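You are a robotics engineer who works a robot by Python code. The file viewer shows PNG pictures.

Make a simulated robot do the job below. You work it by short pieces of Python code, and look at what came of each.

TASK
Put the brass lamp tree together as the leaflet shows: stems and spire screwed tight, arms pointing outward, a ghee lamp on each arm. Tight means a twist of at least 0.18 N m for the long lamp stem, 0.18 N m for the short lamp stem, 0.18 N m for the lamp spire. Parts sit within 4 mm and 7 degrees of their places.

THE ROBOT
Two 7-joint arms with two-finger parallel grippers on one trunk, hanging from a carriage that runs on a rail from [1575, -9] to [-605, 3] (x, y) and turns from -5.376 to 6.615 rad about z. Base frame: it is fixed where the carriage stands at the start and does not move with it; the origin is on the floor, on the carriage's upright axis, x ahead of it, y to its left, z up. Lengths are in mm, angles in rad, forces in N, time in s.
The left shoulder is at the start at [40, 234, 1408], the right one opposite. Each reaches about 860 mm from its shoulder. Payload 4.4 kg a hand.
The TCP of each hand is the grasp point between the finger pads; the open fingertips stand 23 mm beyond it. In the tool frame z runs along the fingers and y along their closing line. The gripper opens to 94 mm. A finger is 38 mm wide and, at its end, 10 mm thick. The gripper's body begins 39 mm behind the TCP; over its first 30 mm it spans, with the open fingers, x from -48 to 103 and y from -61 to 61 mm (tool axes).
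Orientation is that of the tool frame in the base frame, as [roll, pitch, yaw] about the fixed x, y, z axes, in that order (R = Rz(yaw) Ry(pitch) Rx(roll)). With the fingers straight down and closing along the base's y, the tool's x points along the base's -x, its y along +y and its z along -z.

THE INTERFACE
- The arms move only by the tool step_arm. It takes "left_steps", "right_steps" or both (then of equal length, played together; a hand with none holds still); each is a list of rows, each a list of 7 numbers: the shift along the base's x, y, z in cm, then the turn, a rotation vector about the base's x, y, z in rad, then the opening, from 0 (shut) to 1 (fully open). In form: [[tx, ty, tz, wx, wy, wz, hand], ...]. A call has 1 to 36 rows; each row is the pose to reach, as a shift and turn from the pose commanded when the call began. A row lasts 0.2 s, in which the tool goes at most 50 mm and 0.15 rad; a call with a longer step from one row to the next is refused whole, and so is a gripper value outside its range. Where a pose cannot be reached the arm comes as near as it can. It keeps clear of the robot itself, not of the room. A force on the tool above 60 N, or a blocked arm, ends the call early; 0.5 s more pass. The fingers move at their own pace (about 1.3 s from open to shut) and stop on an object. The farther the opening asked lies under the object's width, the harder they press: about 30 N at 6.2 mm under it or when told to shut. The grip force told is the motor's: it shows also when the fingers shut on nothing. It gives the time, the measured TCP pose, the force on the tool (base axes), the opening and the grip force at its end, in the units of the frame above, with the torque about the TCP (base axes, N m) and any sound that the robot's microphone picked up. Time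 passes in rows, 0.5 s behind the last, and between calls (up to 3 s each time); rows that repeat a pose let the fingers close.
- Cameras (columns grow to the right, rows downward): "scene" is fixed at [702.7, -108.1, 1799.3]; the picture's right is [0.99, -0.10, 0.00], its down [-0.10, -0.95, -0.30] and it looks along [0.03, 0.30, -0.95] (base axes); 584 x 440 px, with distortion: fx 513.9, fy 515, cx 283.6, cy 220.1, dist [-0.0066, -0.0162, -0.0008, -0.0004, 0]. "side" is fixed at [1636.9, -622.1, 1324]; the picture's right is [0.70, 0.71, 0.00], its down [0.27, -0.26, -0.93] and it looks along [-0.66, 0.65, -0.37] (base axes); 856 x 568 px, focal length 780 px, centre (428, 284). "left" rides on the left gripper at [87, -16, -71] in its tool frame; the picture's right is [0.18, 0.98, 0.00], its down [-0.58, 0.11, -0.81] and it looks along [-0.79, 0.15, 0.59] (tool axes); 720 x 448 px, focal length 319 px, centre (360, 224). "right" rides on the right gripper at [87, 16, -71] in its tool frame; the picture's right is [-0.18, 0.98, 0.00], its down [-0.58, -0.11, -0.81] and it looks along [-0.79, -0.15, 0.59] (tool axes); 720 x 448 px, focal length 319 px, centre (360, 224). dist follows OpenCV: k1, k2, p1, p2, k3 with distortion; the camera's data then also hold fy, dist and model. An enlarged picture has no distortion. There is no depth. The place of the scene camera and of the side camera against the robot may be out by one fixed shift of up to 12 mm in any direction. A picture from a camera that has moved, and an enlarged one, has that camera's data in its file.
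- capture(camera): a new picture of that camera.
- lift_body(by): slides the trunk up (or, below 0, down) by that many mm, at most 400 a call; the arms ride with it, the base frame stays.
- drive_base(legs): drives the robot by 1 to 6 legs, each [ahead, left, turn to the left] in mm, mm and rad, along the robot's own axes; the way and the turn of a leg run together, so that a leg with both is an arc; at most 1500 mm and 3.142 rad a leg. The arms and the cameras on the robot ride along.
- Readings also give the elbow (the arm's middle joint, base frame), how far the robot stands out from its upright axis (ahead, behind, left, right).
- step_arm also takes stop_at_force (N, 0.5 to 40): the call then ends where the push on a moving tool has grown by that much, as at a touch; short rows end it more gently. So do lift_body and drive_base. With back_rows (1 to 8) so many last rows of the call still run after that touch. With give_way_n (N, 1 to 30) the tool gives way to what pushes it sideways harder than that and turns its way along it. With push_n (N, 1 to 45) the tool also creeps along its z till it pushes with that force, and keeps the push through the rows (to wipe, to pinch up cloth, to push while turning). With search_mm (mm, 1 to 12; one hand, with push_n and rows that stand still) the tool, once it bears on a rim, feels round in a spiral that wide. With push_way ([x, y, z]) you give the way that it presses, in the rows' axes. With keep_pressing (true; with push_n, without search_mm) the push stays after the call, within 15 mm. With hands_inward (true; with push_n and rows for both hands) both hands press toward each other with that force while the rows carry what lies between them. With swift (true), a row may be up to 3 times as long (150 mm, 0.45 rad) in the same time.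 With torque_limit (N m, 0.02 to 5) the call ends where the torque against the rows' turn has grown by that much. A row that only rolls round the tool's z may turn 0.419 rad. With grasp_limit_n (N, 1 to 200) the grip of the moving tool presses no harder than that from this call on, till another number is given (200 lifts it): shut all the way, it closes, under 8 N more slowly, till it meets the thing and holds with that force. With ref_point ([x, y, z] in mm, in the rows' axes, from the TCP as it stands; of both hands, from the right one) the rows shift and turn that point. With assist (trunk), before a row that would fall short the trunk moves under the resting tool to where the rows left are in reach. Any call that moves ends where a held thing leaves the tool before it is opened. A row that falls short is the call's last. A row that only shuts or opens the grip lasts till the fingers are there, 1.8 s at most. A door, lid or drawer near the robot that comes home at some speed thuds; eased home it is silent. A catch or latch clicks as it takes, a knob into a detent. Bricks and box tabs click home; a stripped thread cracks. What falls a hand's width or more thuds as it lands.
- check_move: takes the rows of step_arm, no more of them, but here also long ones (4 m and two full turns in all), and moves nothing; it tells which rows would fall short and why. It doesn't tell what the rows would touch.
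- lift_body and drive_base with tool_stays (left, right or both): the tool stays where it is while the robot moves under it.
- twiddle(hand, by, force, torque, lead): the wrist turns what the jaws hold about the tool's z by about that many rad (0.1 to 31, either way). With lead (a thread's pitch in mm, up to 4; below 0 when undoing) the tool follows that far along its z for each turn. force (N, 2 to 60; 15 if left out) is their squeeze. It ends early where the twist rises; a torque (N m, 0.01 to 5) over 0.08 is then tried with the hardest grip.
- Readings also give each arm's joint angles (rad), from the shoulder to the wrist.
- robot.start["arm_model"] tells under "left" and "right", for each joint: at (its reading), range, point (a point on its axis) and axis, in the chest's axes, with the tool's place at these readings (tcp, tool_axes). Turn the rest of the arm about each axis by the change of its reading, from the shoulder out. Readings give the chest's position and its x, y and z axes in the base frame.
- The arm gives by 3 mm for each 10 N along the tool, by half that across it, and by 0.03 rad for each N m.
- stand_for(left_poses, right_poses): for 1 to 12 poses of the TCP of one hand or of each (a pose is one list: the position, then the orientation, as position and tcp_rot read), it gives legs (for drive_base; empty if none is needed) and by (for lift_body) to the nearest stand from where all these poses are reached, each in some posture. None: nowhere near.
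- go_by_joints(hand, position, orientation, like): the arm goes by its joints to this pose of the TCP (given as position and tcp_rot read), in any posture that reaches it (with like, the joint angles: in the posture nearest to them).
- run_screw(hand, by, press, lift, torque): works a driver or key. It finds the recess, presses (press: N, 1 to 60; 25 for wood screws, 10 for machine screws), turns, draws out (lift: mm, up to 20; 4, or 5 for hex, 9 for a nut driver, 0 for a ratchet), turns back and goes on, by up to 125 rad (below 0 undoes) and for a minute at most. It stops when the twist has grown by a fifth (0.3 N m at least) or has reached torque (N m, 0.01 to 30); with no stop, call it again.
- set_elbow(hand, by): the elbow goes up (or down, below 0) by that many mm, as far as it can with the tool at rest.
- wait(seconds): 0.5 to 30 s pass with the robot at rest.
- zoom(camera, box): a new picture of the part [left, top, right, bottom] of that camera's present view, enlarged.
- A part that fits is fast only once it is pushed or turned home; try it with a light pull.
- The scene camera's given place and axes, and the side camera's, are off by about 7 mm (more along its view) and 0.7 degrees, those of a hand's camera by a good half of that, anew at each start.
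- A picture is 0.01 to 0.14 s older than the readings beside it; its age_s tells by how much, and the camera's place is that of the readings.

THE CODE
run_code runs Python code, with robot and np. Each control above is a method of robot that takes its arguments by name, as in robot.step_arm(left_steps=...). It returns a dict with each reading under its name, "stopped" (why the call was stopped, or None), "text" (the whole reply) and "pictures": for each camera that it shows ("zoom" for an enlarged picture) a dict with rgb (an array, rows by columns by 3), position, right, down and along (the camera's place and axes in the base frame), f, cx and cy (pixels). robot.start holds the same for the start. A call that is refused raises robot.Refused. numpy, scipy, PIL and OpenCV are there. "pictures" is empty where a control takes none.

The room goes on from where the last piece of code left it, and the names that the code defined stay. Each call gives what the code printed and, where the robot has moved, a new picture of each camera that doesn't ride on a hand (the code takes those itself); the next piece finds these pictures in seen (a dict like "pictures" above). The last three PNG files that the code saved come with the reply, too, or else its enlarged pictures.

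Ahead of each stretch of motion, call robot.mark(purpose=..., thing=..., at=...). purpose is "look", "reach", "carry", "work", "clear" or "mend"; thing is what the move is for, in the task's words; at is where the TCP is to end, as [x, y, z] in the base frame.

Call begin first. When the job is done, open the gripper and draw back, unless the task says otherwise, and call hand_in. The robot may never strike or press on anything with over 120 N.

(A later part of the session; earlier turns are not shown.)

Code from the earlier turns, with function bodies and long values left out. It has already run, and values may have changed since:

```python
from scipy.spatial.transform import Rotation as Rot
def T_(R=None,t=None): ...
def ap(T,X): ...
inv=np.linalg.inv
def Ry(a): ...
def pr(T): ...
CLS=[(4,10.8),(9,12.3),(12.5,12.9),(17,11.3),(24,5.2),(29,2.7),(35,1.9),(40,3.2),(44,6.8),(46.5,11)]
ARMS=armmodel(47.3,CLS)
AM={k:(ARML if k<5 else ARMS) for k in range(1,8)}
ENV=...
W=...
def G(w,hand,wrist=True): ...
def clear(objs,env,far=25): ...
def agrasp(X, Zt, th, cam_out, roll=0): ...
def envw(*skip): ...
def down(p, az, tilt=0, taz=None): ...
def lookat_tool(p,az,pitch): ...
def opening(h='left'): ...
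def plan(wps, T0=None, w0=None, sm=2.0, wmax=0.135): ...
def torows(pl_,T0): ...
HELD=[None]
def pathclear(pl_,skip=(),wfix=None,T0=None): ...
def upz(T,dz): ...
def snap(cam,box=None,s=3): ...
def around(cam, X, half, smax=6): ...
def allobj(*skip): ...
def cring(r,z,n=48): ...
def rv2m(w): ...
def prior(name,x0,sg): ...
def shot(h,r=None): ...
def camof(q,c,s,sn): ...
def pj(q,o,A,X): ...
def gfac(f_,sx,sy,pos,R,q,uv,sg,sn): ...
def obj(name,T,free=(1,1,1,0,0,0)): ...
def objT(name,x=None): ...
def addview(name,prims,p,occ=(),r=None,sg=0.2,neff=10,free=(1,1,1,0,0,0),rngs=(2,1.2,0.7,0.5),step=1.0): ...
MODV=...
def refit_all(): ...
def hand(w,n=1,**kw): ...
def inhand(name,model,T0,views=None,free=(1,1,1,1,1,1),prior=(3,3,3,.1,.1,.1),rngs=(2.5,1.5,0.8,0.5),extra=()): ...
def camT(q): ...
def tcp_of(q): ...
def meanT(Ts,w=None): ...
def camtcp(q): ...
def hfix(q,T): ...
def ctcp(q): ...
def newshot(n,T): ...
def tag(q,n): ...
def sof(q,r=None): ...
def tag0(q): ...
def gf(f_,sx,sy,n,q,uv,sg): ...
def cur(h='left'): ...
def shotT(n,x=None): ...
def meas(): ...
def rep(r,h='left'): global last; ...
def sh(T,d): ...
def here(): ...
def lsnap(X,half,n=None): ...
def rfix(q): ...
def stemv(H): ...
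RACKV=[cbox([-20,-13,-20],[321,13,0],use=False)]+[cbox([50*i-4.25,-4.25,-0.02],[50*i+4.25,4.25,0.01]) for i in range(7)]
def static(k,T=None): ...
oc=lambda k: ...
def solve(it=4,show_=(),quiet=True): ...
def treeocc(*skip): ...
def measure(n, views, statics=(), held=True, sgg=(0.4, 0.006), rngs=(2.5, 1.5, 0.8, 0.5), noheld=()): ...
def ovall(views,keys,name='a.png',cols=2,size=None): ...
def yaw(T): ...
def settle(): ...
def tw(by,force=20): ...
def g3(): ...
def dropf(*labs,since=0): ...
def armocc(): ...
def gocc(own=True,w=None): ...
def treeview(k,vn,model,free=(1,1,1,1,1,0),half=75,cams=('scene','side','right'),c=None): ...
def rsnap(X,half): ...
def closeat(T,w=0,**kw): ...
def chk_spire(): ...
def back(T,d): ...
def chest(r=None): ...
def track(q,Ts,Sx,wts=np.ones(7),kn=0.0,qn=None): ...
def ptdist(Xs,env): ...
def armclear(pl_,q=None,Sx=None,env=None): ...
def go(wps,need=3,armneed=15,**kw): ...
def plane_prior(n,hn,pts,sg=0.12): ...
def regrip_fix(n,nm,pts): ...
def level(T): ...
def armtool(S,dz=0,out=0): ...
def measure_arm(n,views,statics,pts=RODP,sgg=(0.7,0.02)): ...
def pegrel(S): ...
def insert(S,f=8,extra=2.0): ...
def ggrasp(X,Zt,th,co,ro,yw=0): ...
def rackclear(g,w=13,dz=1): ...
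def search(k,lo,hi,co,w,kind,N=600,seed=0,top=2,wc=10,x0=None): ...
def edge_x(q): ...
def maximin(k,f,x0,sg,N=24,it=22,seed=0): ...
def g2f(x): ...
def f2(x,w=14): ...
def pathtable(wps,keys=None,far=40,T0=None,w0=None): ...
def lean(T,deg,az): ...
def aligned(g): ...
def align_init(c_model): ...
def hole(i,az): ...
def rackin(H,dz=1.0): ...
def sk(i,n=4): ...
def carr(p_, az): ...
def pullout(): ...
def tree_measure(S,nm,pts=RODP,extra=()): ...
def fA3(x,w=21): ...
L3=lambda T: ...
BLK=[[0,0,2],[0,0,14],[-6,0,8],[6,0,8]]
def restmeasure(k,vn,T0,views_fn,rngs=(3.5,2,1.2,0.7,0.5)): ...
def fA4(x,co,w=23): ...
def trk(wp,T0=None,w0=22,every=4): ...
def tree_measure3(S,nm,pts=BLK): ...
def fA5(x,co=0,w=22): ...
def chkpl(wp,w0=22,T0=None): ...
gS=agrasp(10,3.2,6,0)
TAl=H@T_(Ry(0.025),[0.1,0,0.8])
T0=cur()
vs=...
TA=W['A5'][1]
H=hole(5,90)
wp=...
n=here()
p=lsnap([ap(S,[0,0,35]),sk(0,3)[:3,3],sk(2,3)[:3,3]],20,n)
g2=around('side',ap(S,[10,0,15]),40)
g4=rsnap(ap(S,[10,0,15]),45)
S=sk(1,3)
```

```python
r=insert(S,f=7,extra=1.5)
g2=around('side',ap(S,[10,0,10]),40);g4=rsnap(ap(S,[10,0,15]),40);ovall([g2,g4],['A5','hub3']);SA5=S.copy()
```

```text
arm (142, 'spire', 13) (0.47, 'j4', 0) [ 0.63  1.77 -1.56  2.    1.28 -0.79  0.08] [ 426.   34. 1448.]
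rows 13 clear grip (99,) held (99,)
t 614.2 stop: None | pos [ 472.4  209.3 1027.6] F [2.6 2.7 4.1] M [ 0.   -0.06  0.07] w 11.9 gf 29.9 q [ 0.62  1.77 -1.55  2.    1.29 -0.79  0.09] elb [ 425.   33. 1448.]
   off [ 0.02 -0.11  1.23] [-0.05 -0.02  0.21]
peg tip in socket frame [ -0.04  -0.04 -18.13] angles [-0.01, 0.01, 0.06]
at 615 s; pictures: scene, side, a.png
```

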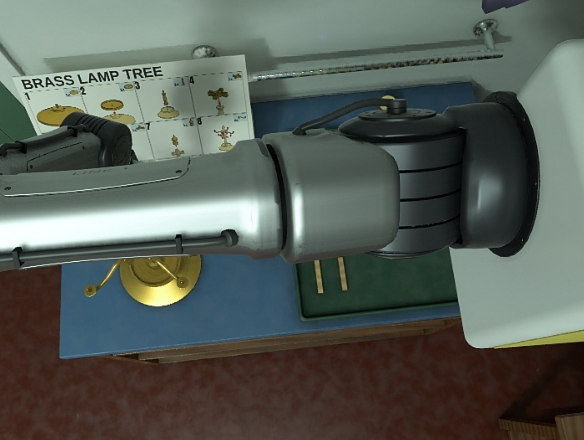

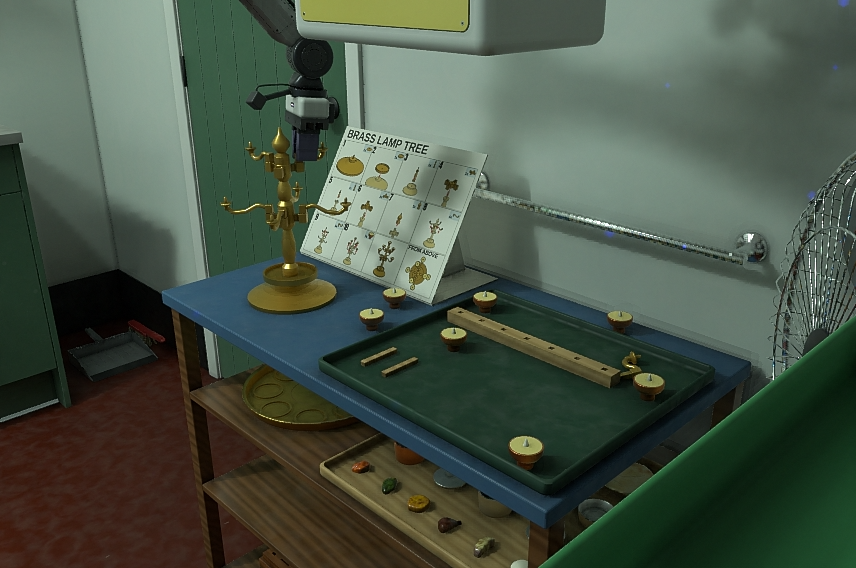

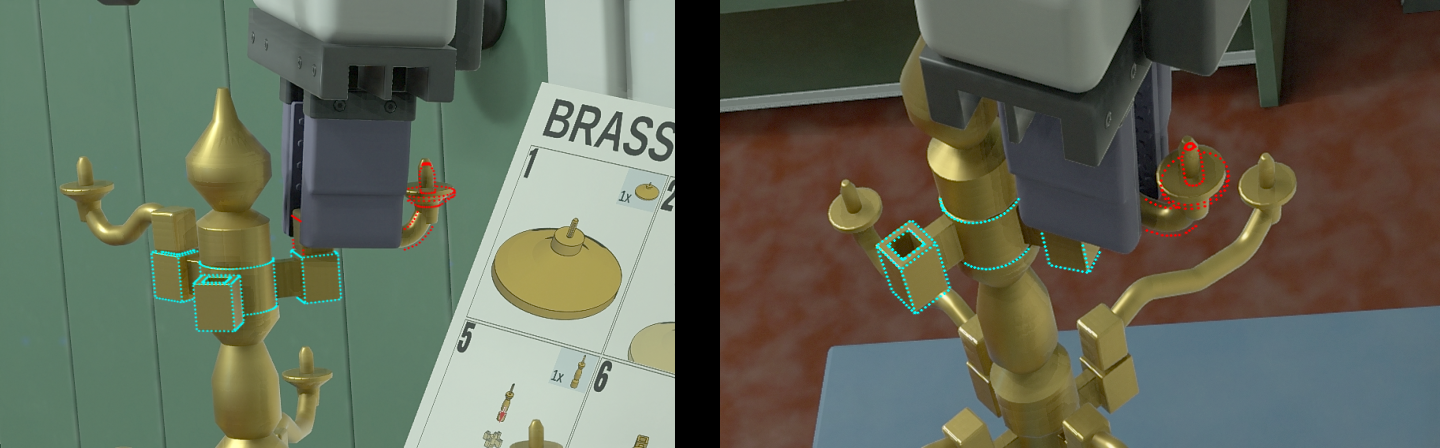

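```python
for a in AM[6]: print(a.V.min(0).round(1),a.V.max(0).round(1))
print(CLS)
for a in G(70,'left'): print(a.V.min(0).round(0),a.V.max(0).round(0))
TA=W['A6'][1];env=envw('A6','A5')
def xgrasp(phi,a,d,Xc=26.0):
    f=np.radians(phi);z=-np.array([0,np.cos(f),np.sin(f)]);x=np.array([0,-np.sin(f),np.cos(f)]);y=np.cross(z,x)
    return T_(np.c_[x,y,z],np.array([Xc,0,19.2])-a*x-(23-d)*z)
def blkcov(g):
    b=np.array([[-6.3,y,z] for y in np.arange(-6,6.1,1) for z in np.arange(0.5,15,1)]);lb=ap(inv(g),b);return round(float(((np.abs(lb[:,0])<19)&(lb[:,2]<23)).mean()),2)
for phi in(11,20,25,30,35):
  for a,d in((0,7),(0,5),(4,6),(-3,5),(8,6)):
    g=xgrasp(phi,a,d);G_=G(76,'left');T=TA@g
    out=[]
    for az in(180,270):
        Hh=hole(4,az);dz=next((dz for dz in np.arange(2 if az==180 else 0,16,.5) if clear([(G_,upz(Hh@g,dz))],{k:ENV[k] for k in('rack','tray','rim')},far=4)[0]>=2),99);out.append(float(dz))
    print(phi,a,d,'pick',clear([(G_[:6],T)],env,far=10),clear([(G_[6:],T)],env,far=30),'cov',blkcov(g),'dz',out)
```

```text
[-6.3 -6.3  0.2] [ 6.3  6.3 14.9]
[ -4.  -4. -17.] [4. 4. 0.]
[ 2.9 -3.8  7.2] [ 9.9  3.8 16. ]
[ 8.1 -3.8  8.6] [12.8  3.8 16.7]
[12.2 -3.8  8. ] [18.9  3.8 16.7]
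[15.1 -3.8  2. ] [26.1  3.8 14.6]
[21.9 -3.8 -0.9] [30.1  3.8  8.4]
[27.9 -3.8 -1.9] [35.2  3.8  6.3]
[34.8 -3.8 -1.9] [41.8  3.8  6.5]
[38.2 -3.8 -0.1] [46.9  3.8  9.2]
[41.1 -3.8  4.4] [49.8  3.8 12.9]
[ 36.9 -10.4  15. ] [57.7 10.4 20. ]
[42.5 -4.8  7. ] [52.1  4.8 15. ]
[44.4 -2.9 20. ] [50.2  2.9 31. ]
[(4, 10.8), (9, 12.3), (12.5, 12.9), (17, 11.3), (24, 5.2), (29, 2.7), (35, 1.9), (40, 3.2), (44, 6.8), (46.5, 11)]
[-19.  35.   2.] [19. 45. 23.]
[-19.  35. -37.] [19. 50.  2.]
[-16.  35. -52.] [ 16.  49. -37.]
[-19. -45.   2.] [ 19. -35.  23.]
[-19. -50. -37.] [ 19. -35.   2.]
[-16. -49. -52.] [ 16. -35. -37.]
[-26. -47. -62.] [ 26.  47. -39.]
[-27. -49. -93.] [ 27.  49. -62.]
[-48. -17. -84.] [-26.  17. -46.]
[ -38.  -38. -125.] [ 38.  38. -93.]
[ 78. -36. -96.] [116.  -0. -61.]
[  30.  -23. -108.] [ 92.   7. -82.]
[ -60.  -60. -207.] [  60.   60. -117.]
11 0 7 pick (3.4, 'tray', 3) (30, None, None) cov 0.86 dz [3.0, 99.0]
11 0 5 pick (5.4, 'tray', 3) (30, None, None) cov 0.7 dz [2.5, 99.0]
11 4 6 pick (4.4, 'tray', 3) (30, None, None) cov 0.8 dz [6.5, 99.0]
11 -3 5 pick (5.4, 'tray', 3) (30, None, None) cov 0.58 dz [2.0, 15.0]
11 8 6 pick (4.4, 'tray', 3) (30, None, None) cov 0.8 dz [10.5, 99.0]
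20 0 7 pick (0.6, 'tray', 3) (22.2, 'rail', 6) cov 0.74 dz [3.0, 7.0]
20 0 5 pick (2.6, 'tray', 3) (21.8, 'rail', 6) cov 0.57 dz [2.5, 6.0]
20 4 6 pick (2.2, 'tray', 3) (25.0, 'rail', 6) cov 0.66 dz [6.5, 10.5]
20 -3 5 pick (2.1, 'tray', 3) (19.5, 'rail', 6) cov 0.48 dz [2.0, 3.5]
20 8 6 pick (2.9, 'tray', 3) (28.0, 'rail', 6) cov 0.66 dz [10.5, 14.0]
25 0 7 pick (-0.9, 'tray', 3) (11.9, 'rail', 6) cov 0.67 dz [3.0, 3.0]
25 0 5 pick (1.1, 'tray', 3) (11.3, 'rail', 6) cov 0.49 dz [2.5, 2.5]
25 4 6 pick (1.1, 'tray', 3) (14.5, 'rail', 6) cov 0.59 dz [6.5, 6.5]
25 -3 5 pick (0.4, 'tray', 3) (9.2, 'rail', 6) cov 0.44 dz [2.0, 0.0]
25 8 6 pick (2.0, 'tray', 3) (17.4, 'rail', 6) cov 0.59 dz [10.0, 10.0]
30 0 7 pick (-2.3, 'tray', 3) (1.4, 'rail', 6) cov 0.6 dz [3.0, 3.0]
30 0 5 pick (-0.4, 'tray', 3) (0.8, 'rail', 6) cov 0.42 dz [2.0, 2.0]
30 4 6 pick (-0.1, 'tray', 3) (3.9, 'rail', 6) cov 0.52 dz [6.0, 6.0]
30 -3 5 pick (-1.4, 'tray', 3) (-1.4, 'rail', 6) cov 0.38 dz [2.0, 0.0]
30 8 6 pick (1.2, 'tray', 3) (6.7, 'rail', 6) cov 0.52 dz [9.5, 9.5]
35 0 7 pick (-2.6, 'tray', 0) (-8.7, 'rail', 6) cov 0.53 dz [2.5, 2.5]
35 0 5 pick (-1.8, 'tray', 3) (-9.5, 'rail', 6) cov 0.34 dz [2.0, 1.5]
35 4 6 pick (-1.1, 'tray', 3) (-6.7, 'rail', 6) cov 0.44 dz [5.5, 5.5]
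35 -3 5 pick (-3.0, 'tray', 3) (-9.3, 'rail', 6) cov 0.33 dz [2.0, 0.0]
35 8 6 pick (0.5, 'tray', 3) (-4.3, 'rail', 6) cov 0.44 dz [8.5, 8.5]
at 615 s; pictures: none, as the robot has not moved
```

```python
gA6=xgrasp(15,1,6.3);TG=TA@gA6;print(pr(TG),clear([(G(76,'left'),TG)],env,far=10),blkcov(gA6))
sv=HELD[0];HELD[0]=None;W['A5']=(ARMS,SA5@T_(Ry(0.02),[0,0,0.4]));T0=cur()
w1=[(back(T0,26),22,12),(sh(back(T0,50),[8,3,0]),24,20),(down([580,235,1065],225,3,70),30,35),(down([780,270,930],165,0),50,48),(down([1000,320,860],90,2,50),76,48),(back(TG,55),76,30),(back(TG,34),76,14)]
pathtable(w1,w0=22);pl=trk(w1,every=3)
H=hole(5,180);TR=upz(H,3.5)@gA6;gO=agrasp(10,3.5,8,1);SU=sk(0,3)
w2=w1+[(TG,76,20),(upz(TG,50),76,25),(upz(TR,35),76,30),(TR,76,20),(upz(back(TR,10),45),76,25),(upz(H@gO,45),26,25),(H@gO,26,20),(upz(H@gO,50),26,25),(down([760,230,910],235,5),26,45),(down([580,110,1040],295,8),26,45),(upz(SU@gO,22),26,30)]
pl=trk(w2,every=5)
HELD[0]=sv
```

```text
([1097.15, 365.32, 772.72], [179.86, 3.87, 50.65]) (3.0, 'tray', 3) 0.76
32 {'rail': (3.5, 10, 28), 'A5': (4.6, 0, 0), 'hub3': (5.5, 3, 0), 'spire': (9.0, 0, 0), 'L2': (15.4, 0, 30), 'A6': (17.4, 3, 31), 'short': (17.9, 0, 0), 'rack': (19.0, 0, 31), 'rim': (20.8, 3, 31)}
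0 [ 473.  209. 1031.] [ 0.63  1.78 -1.55  2.01  1.29 -0.79  0.08] elb [ 426.   33. 1450.] wr [ 479.  226. 1192.]
3 [ 480.  215. 1066.] [ 0.65  1.84 -1.49  2.08  1.33 -0.87  0.06] elb [ 429.   19. 1469.] wr [ 486.  232. 1227.]
6 [ 554.  230. 1068.] [ 0.65  1.77 -1.45  2.25  1.17 -0.94  0.01] elb [ 426.   36. 1448.] wr [ 558.  241. 1230.]
9 [ 637.  245. 1026.] [ 0.62  1.53 -1.46  2.31  0.93 -1.04 -0.09] elb [ 428.   88. 1378.] wr [ 640.  250. 1188.]
12 [718. 259. 972.] [ 0.61  1.25 -1.52  2.25  0.75 -1.15 -0.29] elb [ 458.  144. 1291.] wr [ 720.  261. 1134.]
15 [797. 274. 925.] [ 0.64  0.99 -1.6   2.12  0.67 -1.21 -0.57] elb [ 511.  195. 1225.] wr [ 797.  274. 1087.]
18 [868. 290. 902.] [ 0.72  0.77 -1.69  2.    0.69 -1.26 -0.89] elb [ 571.  243. 1190.] wr [ 869.  292. 1064.]
21 [939. 306. 879.] [ 0.79  0.54 -1.78  1.83  0.74 -1.25 -1.23] elb [ 642.  286. 1171.] wr [ 941.  310. 1041.]
24 [1009.  325.  857.] [ 0.86  0.32 -1.87  1.62  0.83 -1.19 -1.61] elb [ 720.  317. 1166.] wr [1012.  330. 1019.]
27 [1070.  354.  837.] [ 0.9   0.12 -1.92  1.34  0.99 -1.11 -2.1 ] elb [ 798.  331. 1169.] wr [1076.  362.  999.]
30 [1099.  367.  810.] [ 0.87 -0.01 -1.95  1.1   1.06 -1.05 -2.4 ] elb [ 844.  321. 1161.] wr [1105.  376.  972.]
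31 [1099.  367.  807.] [ 0.86 -0.01 -1.95  1.09  1.06 -1.04 -2.4 ] elb [ 846.  319. 1159.] wr [1105.  376.  968.]
((87, 'spire', 16), (0.21, 'j4', 9), array([ 0.86, -0.01, -1.95,  1.09,  1.06, -1.04, -2.4 ]), array([ 846.,  319., 1159.]))
every row is in reach
0 [ 473.  209. 1031.] [ 0.63  1.78 -1.55  2.01  1.29 -0.79  0.08] elb [ 426.   33. 1450.] wr [ 479.  226. 1192.]
5 [ 528.  225. 1072.] [ 0.66  1.81 -1.46  2.2   1.23 -0.92  0.04] elb [ 428.   27. 1460.] wr [ 533.  238. 1233.]
10 [ 670.  251. 1005.] [ 0.61  1.42 -1.48  2.29  0.85 -1.09 -0.15] elb [ 437.  111. 1342.] wr [ 672.  255. 1166.]
15 [804. 275. 923.] [ 0.65  0.96 -1.61  2.11  0.67 -1.22 -0.6 ] elb [ 516.  199. 1220.] wr [ 804.  276. 1085.]
20 [924. 303. 884.] [ 0.78  0.59 -1.76  1.87  0.73 -1.25 -1.15] elb [ 627.  278. 1174.] wr [ 926.  306. 1046.]
25 [1039.  339.  847.] [ 0.88  0.22 -1.9   1.49  0.91 -1.15 -1.84] elb [ 758.  327. 1167.] wr [1043.  345. 1009.]
30 [1098.  367.  795.] [ 0.84 -0.03 -1.95  1.03  1.06 -1.02 -2.43] elb [ 851.  313. 1154.] wr [1105.  375.  957.]
35 [1072.  351.  823.] [ 0.88  0.13 -2.    1.4   0.66 -1.04 -1.95] elb [ 792.  325. 1162.] wr [1066.  322.  983.]
40 [1004.  312.  825.] [ 0.65  0.31 -2.06  1.6  -0.35 -1.36 -1.24] elb [ 722.  258. 1113.] wr [988. 192. 934.]
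45 [954. 282. 804.] [ 0.45  0.28 -2.09  1.32 -0.82 -1.65 -0.83] elb [ 729.  194. 1075.] wr [953. 126. 846.]
50 [956. 278. 839.] [ 0.45  0.36 -1.93  1.59 -0.63 -1.68 -0.79] elb [ 703.  195. 1081.] wr [978. 136. 914.]
55 [961. 287. 838.] [ 0.38  0.41 -1.59  1.72 -0.18 -1.54 -0.59] elb [ 685.  180. 1081.] wr [993. 202. 972.]
60 [965. 296. 837.] [ 0.31  0.46 -1.28  1.73  0.34 -1.34 -0.46] elb [ 666.  165. 1082.] wr [961. 279. 998.]
65 [966. 299. 823.] [ 0.28  0.46 -1.2   1.67  0.5  -1.23 -0.45] elb [ 665.  158. 1080.] wr [944. 299. 983.]
70 [836. 255. 885.] [ 0.02  0.79 -0.95  2.05  0.45 -1.29  0.09] elb [ 554.   79. 1130.] wr [ 822.  247. 1046.]
75 [698. 189. 955.] [-0.46  1.23 -0.59  2.32  0.43 -1.09  0.85] elb [ 452.   19. 1273.] wr [ 695.  172. 1116.]
80 [ 573.  115. 1038.] [-0.6   1.94 -0.96  2.42 -0.2  -0.65  2.44] elb [ 444.  135. 1493.] wr [ 583.   95. 1199.]
84 [ 488.  133. 1051.] [-0.41  2.03 -1.12  2.23 -0.22 -0.37  2.74] elb [ 455.  127. 1535.] wr [ 503.  116. 1211.]
((62, 'spire', 70), (0.07, 'j4', 79), array([-0.41,  2.03, -1.12,  2.23, -0.22, -0.37,  2.74]), array([ 455.,  127., 1535.]))
every row is in reach
at 615 s; pictures: scene, side
```

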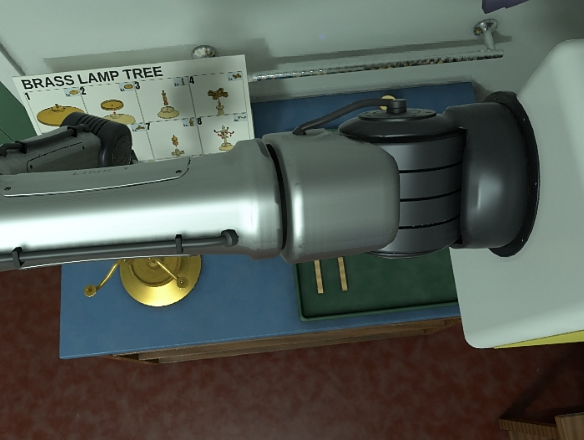

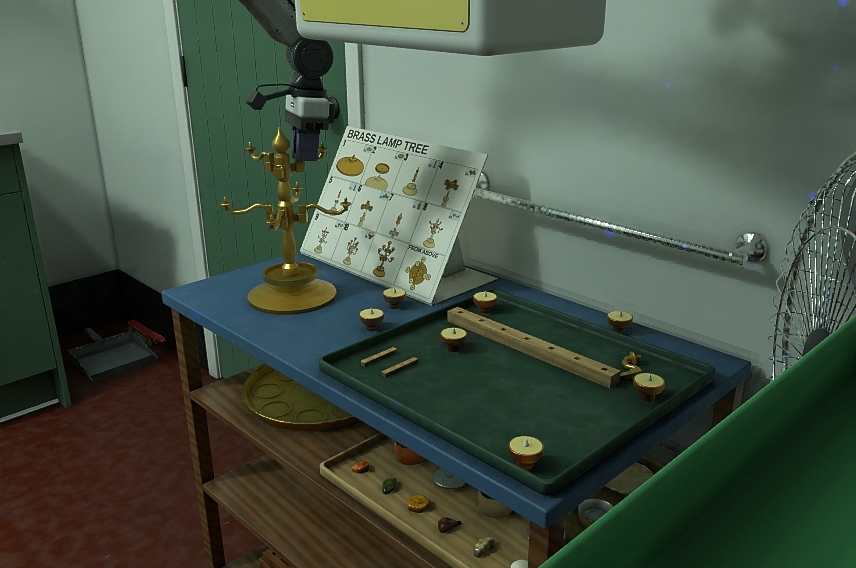

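```python
sv=HELD[0];HELD[0]=None;T0=cur()
def w1f(T0): return [(back(T0,26),22,12),(sh(back(T0,50),[8,3,0]),24,20),(down([580,235,1065],228,3,70),30,35),(down([780,260,925],170,0),50,48),(down([975,300,835],105,2,50),76,48),(down([1055,338,806],68,3,50),76,35),(back(TG,30),76,20)]
pathtable(w1f(T0),w0=22);HELD[0]=sv
pl=plan(w1f(T0),w0=22);print(min(clear([(G(w,'left'),T)],{'rail':ENV['rail']},far=40)[0] for T,w in pl))
```

```text
31 {'A5': (4.6, 0, 0), 'hub3': (5.5, 3, 0), 'spire': (9.0, 0, 0), 'A6': (14.1, 3, 30), 'rack': (15.3, 0, 28), 'L2': (15.4, 0, 30), 'rim': (16.8, 3, 30), 'short': (17.9, 0, 0), 'rail': (24.0, 10, 30)}
24.0
at 615 s; pictures: none, as the robot has not moved
```

```python
robot.mark(purpose='clear',thing='second short arm in the three-socket hub',at=L3(back(cur(),50)))
hand(22);HELD[0]=None
robot.mark(purpose='reach',thing='third short arm',at=L3(TG))
r=go(w1f(cur()),armneed=50);settle()
n=here();p=lsnap([ap(TA,[0,0,-15]),ap(TA,[55,0,25]),ap(TA,[-6,0,15])],15,n);g2=around('side',ap(TA,[20,0,10]),55)
measure(n,[p,g2],[('A6','A6_',MODV['A6'])],held=False,rngs=(3.5,2,1.2,0.7,0.5));ovall([p,g2],['A6'])
TA=W['A6'][1];TG=TA@gA6;print('target in tool',pr(inv(cur())@TG))
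```

```text
t 616.2 stop: None | pos [ 473.   208.8 1028.3] F [0.9 1.3 1.2] M [-0.01  0.01 -0.01] w 22.2 gf 0.1 q [ 0.62  1.77 -1.55  2.01  1.28 -0.79  0.09] elb [ 425.   33. 1448.]
arm (82, 'spire', 15) (0.2, 'j4', 8) [ 0.87 -0.03 -1.98  1.07  1.09 -1.02 -2.4 ] [ 850.  320. 1162.]
rows 31 clear grip (4.0, 'hub3', 3, 0) held (99,)
t 623.0 stop: None | pos [1096.7  367.4  803.1] F [ 0.3  0.1 -0.2] M [ 0.   -0.02 -0.01] w 76.3 gf 0.0 q [ 0.86 -0.02 -1.97  1.06  1.07 -1.02 -2.4 ] elb [ 848.  318. 1160.]
   off [-1.96 -0.56  0.71] [0.23 0.02 0.18]
t 624.0 stop: None | pos [1096.8  367.7  803.1] F [ 0.2 -0.4 -0.3] M [-0.02  0.01 -0.01] w 76.3 gf 0.1 q [ 0.86 -0.02 -1.97  1.06  1.07 -1.02 -2.4 ] elb [ 848.  318. 1160.]
bad [('A6_left', 3.3)]
left [-1.5   4.72 -4.49] [-0.04 -0.34  0.03] sd [0.07 0.11 0.1 ] [0.03 0.03 0.02]
oA6_ ([1105.23, 334.11, 752.39], [79.0, 0.0, 140.63]) [0.15 0.2  0.19]
l56 [-0.14  0.19  0.31] [0.24 0.32 0.35]
tcp ([1097.02, 366.9, 803.41], [179.99, 3.75, 50.82])
target in tool ([0.88, 1.13, 30.64], [0.02, -0.24, 0.19])
at 624 s; pictures: scene, side, a.png
```

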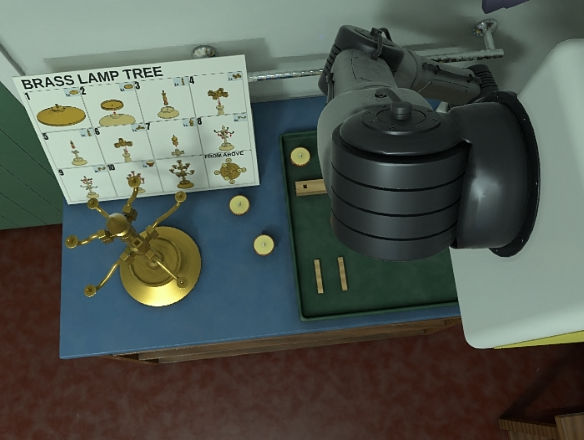

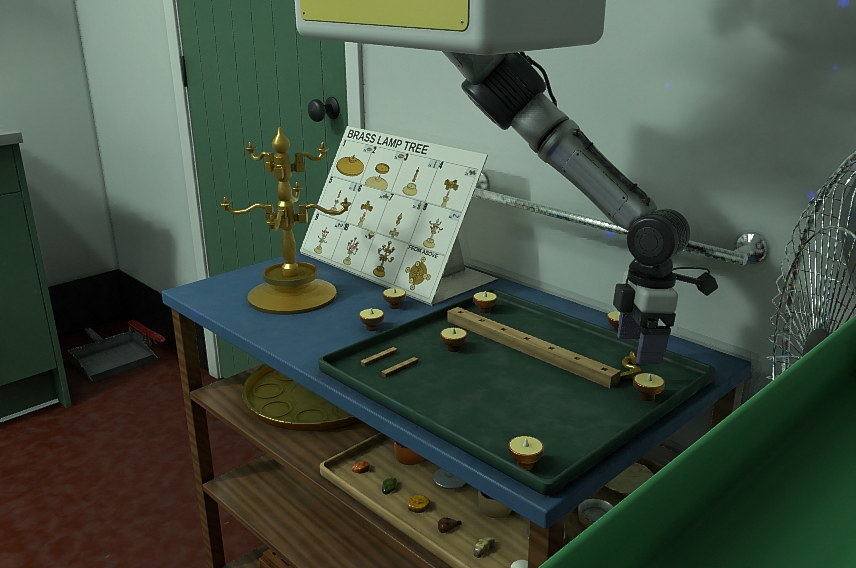

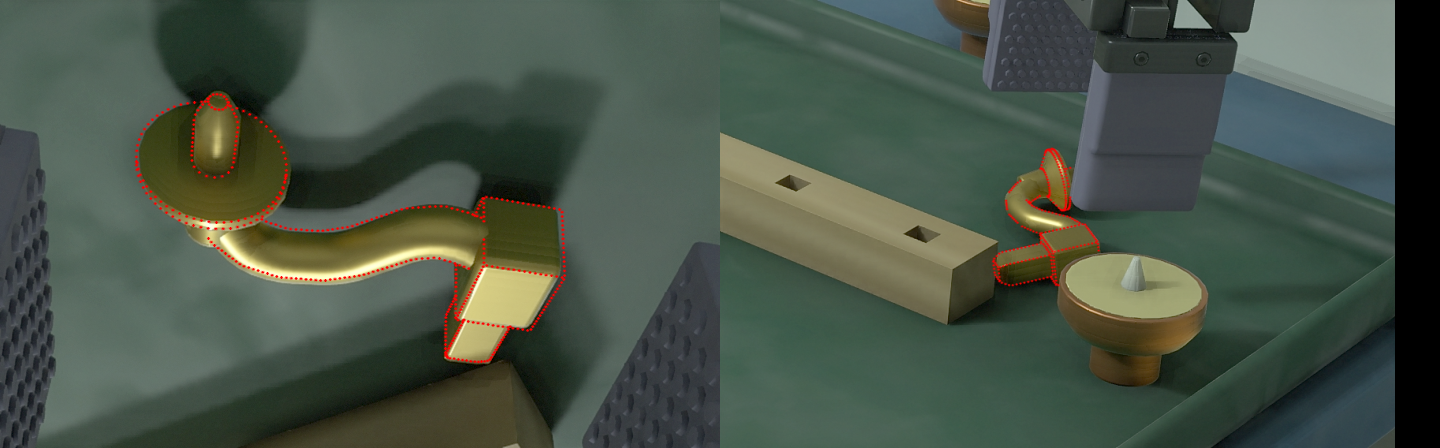

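```python
TG=TA@xgrasp(15,1,6.3,25.7)
r=go([(back(TG,16),76,6),(TG,76,4)],need=2,stop_at_force=4,sm=1)
n=here();p=lsnap([ap(TA,[0,0,-15]),ap(TA,[55,0,25]),ap(TA,[-6,0,15])],15,n);g2=around('side',ap(TA,[20,0,10]),55)
measure(n,[p,g2],[('A6','A6_',MODV['A6'])],held=False);ovall([p,g2],['A6']);TA=W['A6'][1];TG=TA@xgrasp(15,1,6.3,25.7)
print('target in tool',pr(inv(cur())@TG),'rim pt',ap(inv(cur())@TA,np.array([57.7,0,19.2])),clear([(G(76,'left'),cur())],envw('A6'),far=10))
```

```text
arm (83, 'rail', 8) (0.33, 'j2', 8) [ 0.8  -0.07 -1.97  0.91  1.09 -0.97 -2.48] [ 866.  300. 1146.]
rows 8 clear grip (3.1, 'tray', 0, 7) held (99,)
t 626.0 stop: None | pos [1097.1  364.8  772. ] F [ 0.7 -0.8  0. ] M [-0.01  0.01  0.01] w 76.3 gf 0.0 q [ 0.8  -0.07 -1.97  0.9   1.09 -0.97 -2.5 ] elb [ 864.  299. 1144.]
   off [-0.14 -0.22 -0.17] [-0.21 -0.1  -0.14]
bad []
left [-1.5   4.72 -4.49] [-0.04 -0.34  0.03] sd [0.07 0.11 0.1 ] [0.03 0.03 0.02]
oA6_ ([1105.18, 334.14, 752.33], [79.19, -0.14, 140.64]) [0.14 0.18 0.18]
l57 [ 0.22 -0.09  0.17] [0.25 0.32 0.3 ]
tcp ([1097.6, 364.96, 772.91], [179.93, 4.03, 50.59])
target in tool ([0.07, -0.25, 0.18], [0.21, -0.17, -0.06]) rim pt [  0.99 -32.31  16.77] (3.2, 'tray', 3)
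at 626 s; pictures: scene, side, a.png
```

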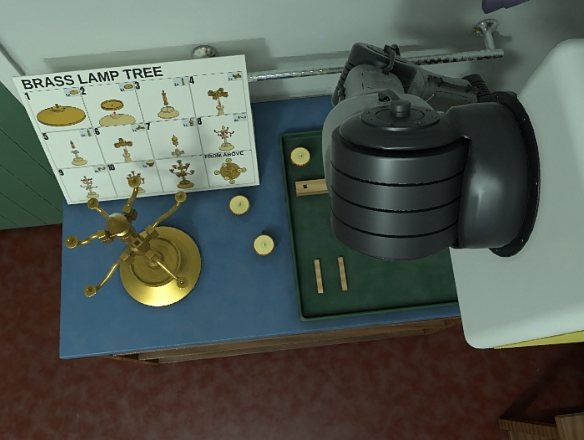

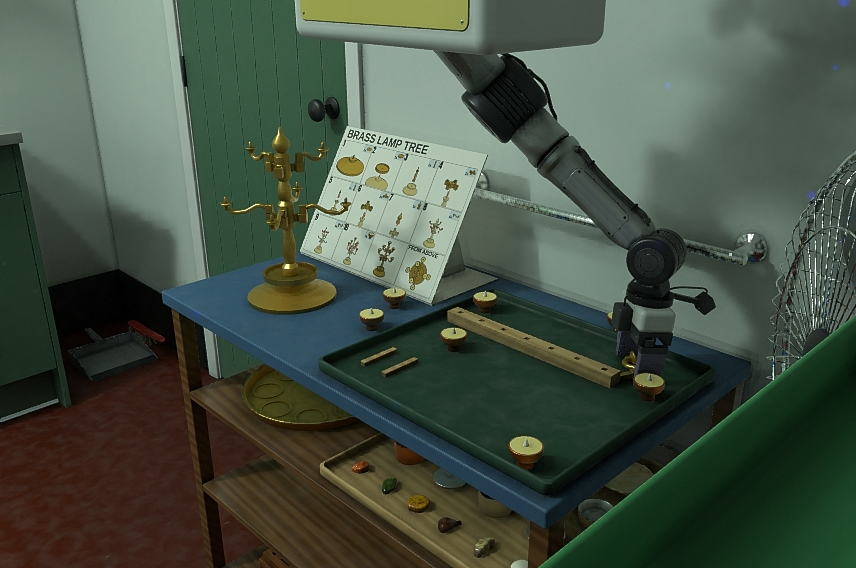

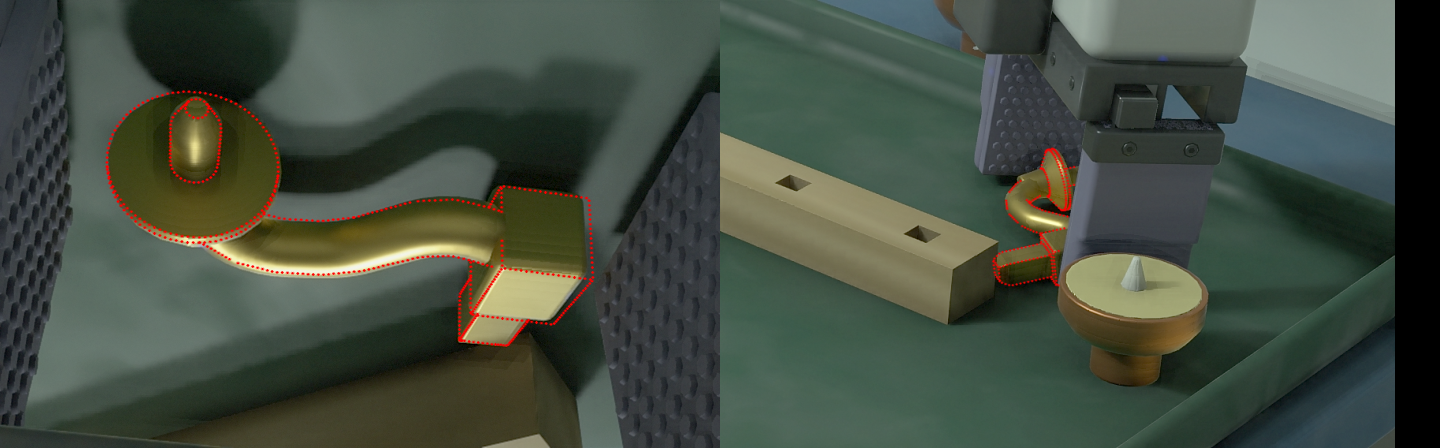

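```python
hand(0);HELD[0]=('A6',inv(cur())@W['A6'][1])
n=here();p=lsnap([ap(TA,[0,0,-15]),ap(TA,[55,0,25]),ap(TA,[-6,0,15])],15,n);g2=around('side',ap(TA,[20,0,10]),55)
measure(n,[p,g2],[],sgg=(1.2,0.04),rngs=(3.5,2,1.2,0.7,0.5));ovall([p,g2],['A6'])
print(ap(HELD[0][1],np.array([[57.7,0,19.2],[-6.3,0,15],[-6.3,0,0],[-6.3,6,8]])))
```

```text
t 627.2 stop: None | pos [1097.3  364.7  772. ] F [-0.1  0.4 -0.8] M [ 0.01  0.   -0.02] w 62.2 gf 29.6 q [ 0.8  -0.07 -1.97  0.9   1.09 -0.97 -2.5 ] elb [ 864.  299. 1144.]
bad []
left [-1.5   4.72 -4.5 ] [-0.04 -0.34  0.03] sd [0.07 0.11 0.1 ] [0.03 0.03 0.02]
oA6l58 ([1105.03, 333.3, 752.35], [80.29, -0.48, 140.09]) [0.29 0.39 0.3 ]
l58 [ 0.12  0.07 -0.01] [0.32 0.43 0.36]
tcp ([1097.73, 365.03, 772.9], [179.93, 4.03, 50.59])
in hand ([-18.38, 25.76, 21.93], [-103.73, 0.59, -89.54])
[[  0.73 -31.74  16.78]
 [ -3.87  32.21  18.43]
 [-18.44  32.06  21.99]
 [-12.09  32.19  14.26]]
at 627 s; pictures: scene, side, a.png
```

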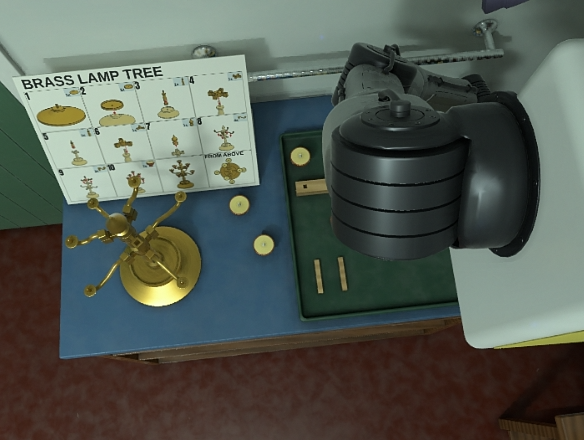

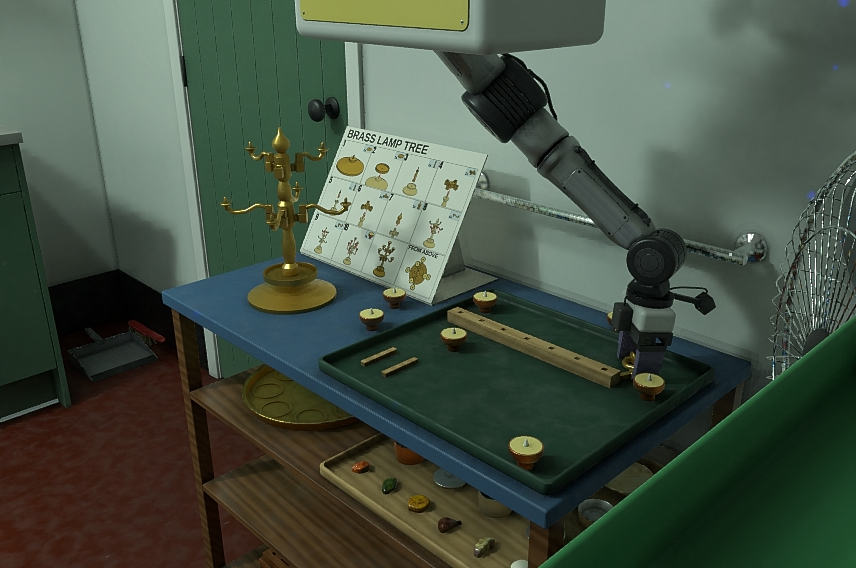

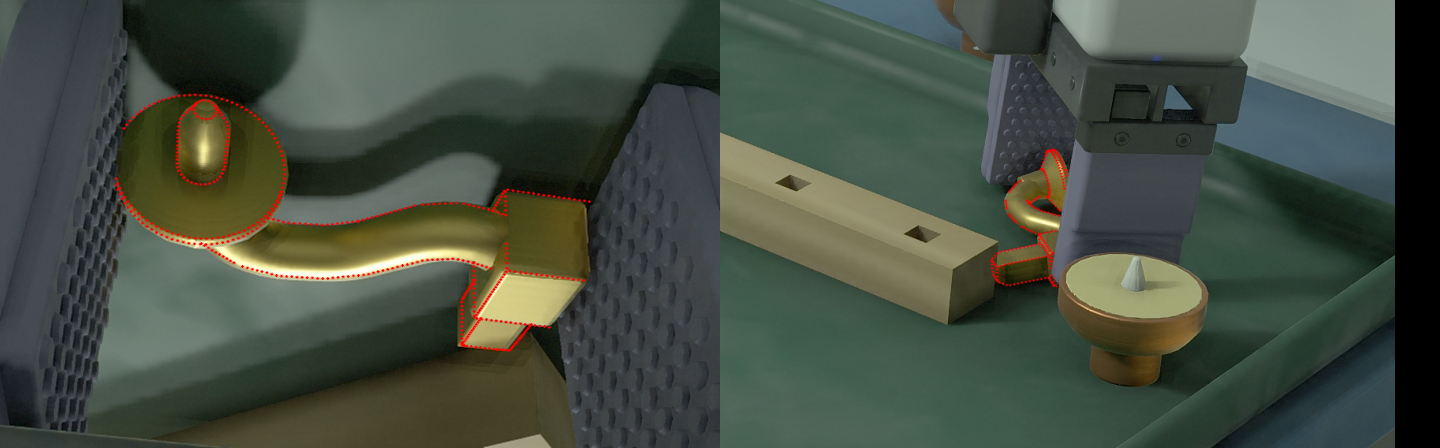

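```python
H=hole(5,180);T0=cur();TH=armtool(H,40)
def mixT(A,B,s,p=None):
    rv=Rot.from_matrix(B[:3,:3]@A[:3,:3].T).as_rotvec();return T_(Rot.from_rotvec(rv*s).as_matrix()@A[:3,:3],A[:3,3]*(1-s)+B[:3,3]*s if p is None else p)
wp=[(sh(T0,[0,2,16]),0,7),(mixT(T0,TH,0.1,T0[:3,3]+[-8,-6,36]),0,20),(upz(mixT(T0,TH,0.5),25),0,22),(TH,0,20),(armtool(H,22),0,7)]
pathtable(wp);pl=trk(wp,w0=0,every=4)
print([(dz,clear([(G(62,'left'),armtool(H,dz))],envw('A6'),far=30),clear([(G(76,'left')[6:],armtool(H,dz))],envw('A6'),far=30),clear([(AM[6][2:],upz(H,dz))],envw('A6'),far=30)) for dz in(3,4,5)])
```

```text
18 {'tray': (2.0, 11, 0), 'rack': (5.0, 1, 17), 'table': (8.0, 11, 0), 'rim': (16.1, 4, 0), 'L2': (18.8, 1, 0), 'rail': (22.8, 10, 4)}
0 [1098.  365.  775.] [ 0.8  -0.07 -1.97  0.92  1.08 -0.98 -2.48] elb [ 865.  301. 1146.] wr [1105.  374.  936.]
4 [1083.  355.  809.] [ 0.87  0.07 -2.02  1.28  0.76 -1.   -2.04] elb [ 813.  322. 1160.] wr [1079.  334.  970.]
8 [1025.  323.  825.] [ 0.73  0.27 -2.05  1.59 -0.09 -1.24 -1.39] elb [ 737.  283. 1130.] wr [1007.  226.  954.]
12 [972. 293. 828.] [ 0.55  0.31 -2.1   1.5  -0.69 -1.58 -0.98] elb [ 716.  224. 1093.] wr [961. 144. 892.]
16 [954. 282. 812.] [ 0.46  0.28 -2.11  1.34 -0.83 -1.68 -0.82] elb [ 727.  198. 1078.] wr [951. 125. 851.]
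17 [954. 282. 811.] [ 0.46  0.28 -2.11  1.33 -0.83 -1.67 -0.82] elb [ 728.  197. 1077.] wr [951. 125. 849.]
((83, 'rail', 0), (0.32, 'j6', 14), array([ 0.46,  0.28, -2.11,  1.33, -0.83, -1.67, -0.82]), array([ 728.,  197., 1077.]))
every row is in reach
[(3, (1.5, 'rack', 3), (10.2, 'tray', 2), (1.1, 'rack', 5)), (4, (2.5, 'rack', 3), (11.2, 'tray', 2), (2.1, 'rack', 5)), (5, (3.5, 'rack', 3), (12.2, 'tray', 2), (3.1, 'rack', 5))]
at 627 s; pictures: scene, side
```

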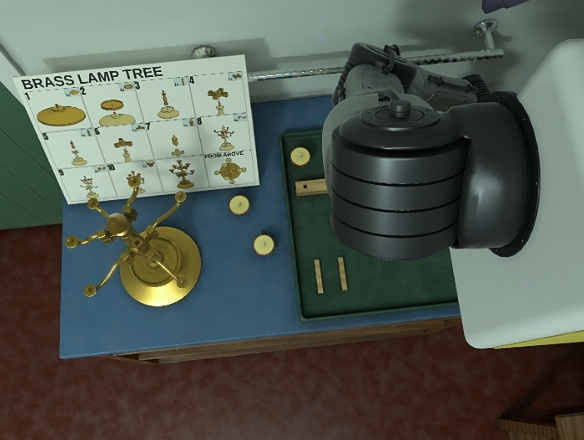

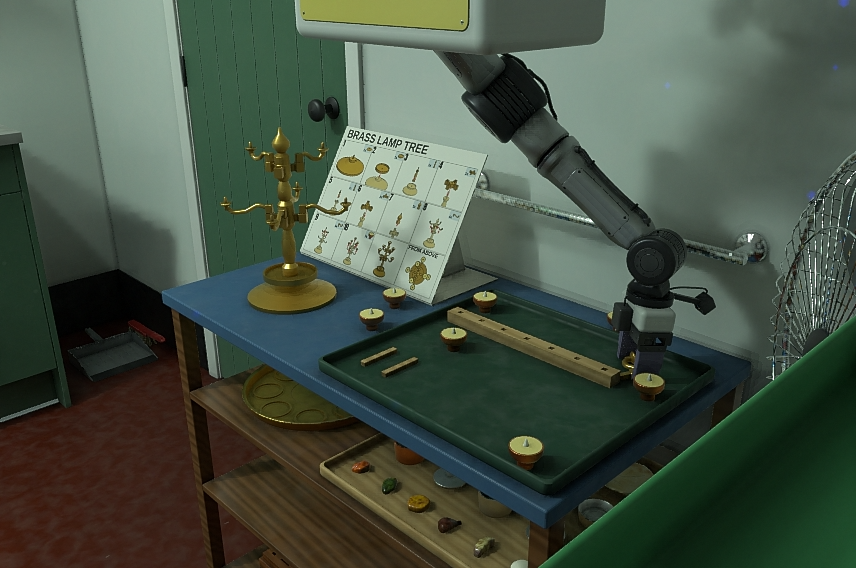

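```python
robot.mark(purpose='carry',thing='third short arm to the rack, to grip it anew',at=L3(armtool(H,3.5)))
r=go(wp,need=2.5);settle()
n=here();p=lsnap([ap(H,[0,0,0]),ap(H,[55,0,45]),ap(H,[-6,0,35])],15,n);g2=around('side',ap(H,[20,0,20]),55)
measure(n,[p,g2],[('rack','rack_',RACKV)],sgg=(0.8,0.03),rngs=(3.5,2,1.2,0.7,0.5));ovall([p,g2],['A6']);H=hole(5,180);pegrel(H)
```

```text
arm (83, 'rail', 0) (0.32, 'j6', 14) [ 0.46  0.28 -2.11  1.33 -0.83 -1.67 -0.82] [ 728.  197. 1077.]
rows 18 clear grip (4.0, 'tray', 3, 0) held (5.0, 'rack', 1, 3)
t 631.1 stop: None | pos [953.1 283.3 809.2] F [-0.5  0.3 -0.9] M [-0.03 -0.02  0.01] w 62.2 gf 29.9 q [ 0.45  0.29 -2.08  1.33 -0.85 -1.65 -0.83] elb [ 724.  191. 1078.]
   off [-0.21 -0.05 -0.59] [-0.13  0.18 -0.3 ]
t 632.1 stop: None | pos [953.5 283.2 809.4] F [ 0.2 -0.3 -0.1] M [-0.01 -0.03 -0.03] w 62.2 gf 30.0 q [ 0.45  0.29 -2.08  1.33 -0.85 -1.65 -0.83] elb [ 724.  191. 1078.]
bad []
left [-1.51  4.76 -4.52] [-0.04 -0.35  0.03] sd [0.07 0.11 0.1 ] [0.03 0.03 0.02]
oA6l59 ([980.03, 298.46, 786.09], [0.61, -1.38, -179.62]) [0.17 0.26 0.29]
orack_ ([780.02, 300.16, 765.76], [-0.0, 0.0, -0.35]) [0.08 0.1  0.11]
l59 [ 0.28 -0.55 -0.57] [0.14 0.22 0.32]
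tcp ([954.13, 281.75, 809.66], [177.93, -76.15, 90.98])
in hand ([-18.99, 25.39, 22.36], [-103.2, 1.81, -88.51])
peg tip in socket frame [0.4  0.67 3.33] angles [0.61, -1.38, 0.73]
at 632 s; pictures: scene, side, a.png
```

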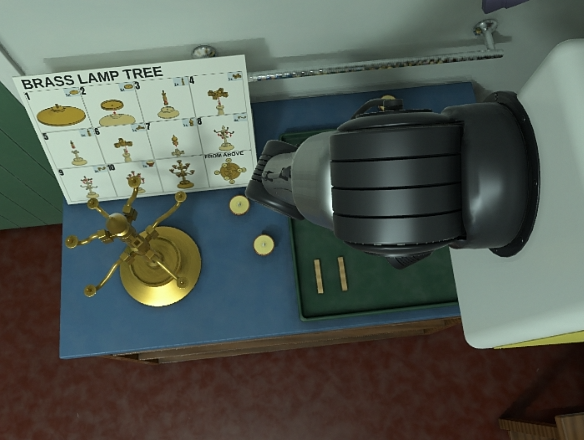

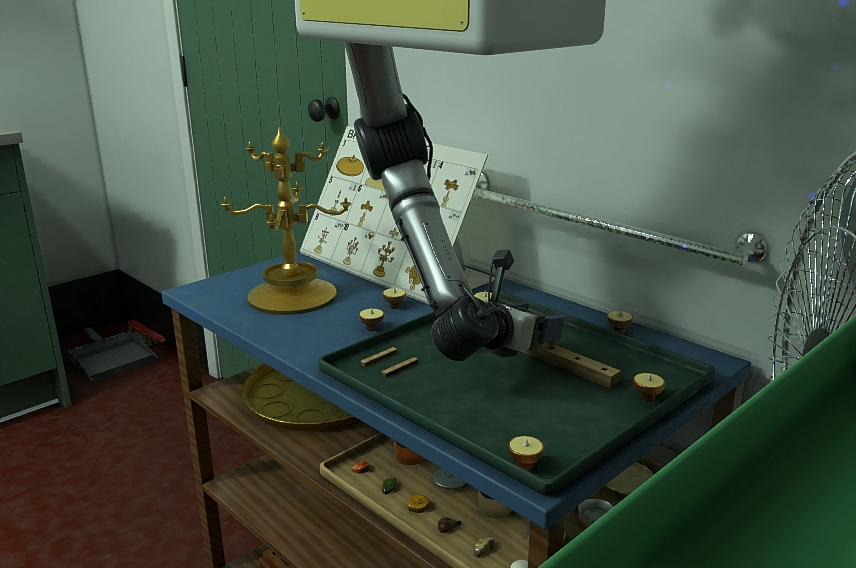

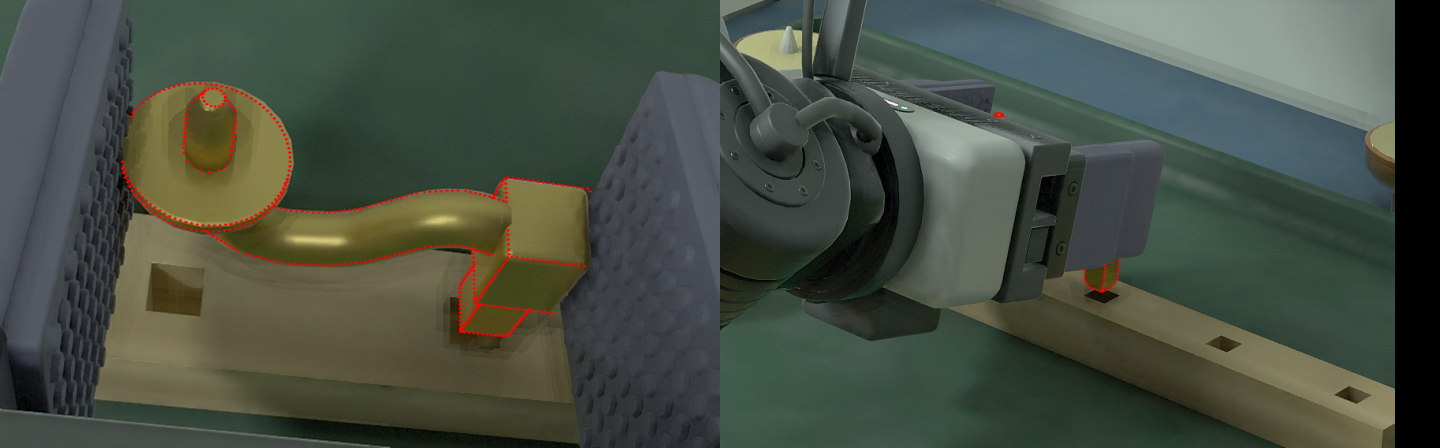

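```python
r=rackin(H,dz=3.6)
n=here();p=lsnap([ap(H,[0,0,0]),ap(H,[55,0,30]),ap(H,[-6,0,20])],15,n);g2=around('side',ap(H,[20,0,15]),55)
measure(n,[p,g2],[('rack','rack_',RACKV)],sgg=(0.5,0.01),noheld=('side',));ovall([p,g2],['A6']);pegrel(H)
```

```text
finger to rack (1.4, 'rack', 3)
arm (86, 'rim', 9) (0.35, 'j6', 0) [ 0.43  0.26 -2.09  1.24 -0.87 -1.62 -0.76] [ 735.  185. 1070.]
rows 9 clear grip (99,) held (99,)
t 634.3 stop: None | pos [953.8 283.9 792.2] F [-0.2  0.  -1.1] M [ 0.05  0.01 -0.04] w 62.2 gf 29.9 q [ 0.42  0.26 -2.08  1.23 -0.87 -1.62 -0.76] elb [ 738.  185. 1072.]
   off [1.01 1.03 0.32] [0.05 0.05 0.07]
peg tip in socket frame [ -0.29  -0.33 -13.31] angles [-0.01, -0.01, 0.02]
bad []
left [-1.51  4.78 -4.53] [-0.04 -0.35  0.03] sd [0.07 0.11 0.1 ] [0.03 0.03 0.02]
oA6l60 ([980.12, 298.99, 769.25], [0.03, -0.22, 179.91]) [0.25 0.36 0.56]
orack_ ([780.03, 300.17, 765.78], [-0.0, 0.0, -0.35]) [0.08 0.1  0.11]
l60 [-0.1  -0.32 -0.08] [0.15 0.25 0.39]
tcp ([953.55, 282.32, 792.15], [171.94, -76.68, 96.11])
in hand ([-19.11, 25.3, 22.42], [-103.15, 2.08, -88.36])
peg tip in socket frame [ -0.03  -0.03 -13.51] angles [0.03, -0.22, 0.26]
at 634 s; pictures: scene, side, a.png
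```

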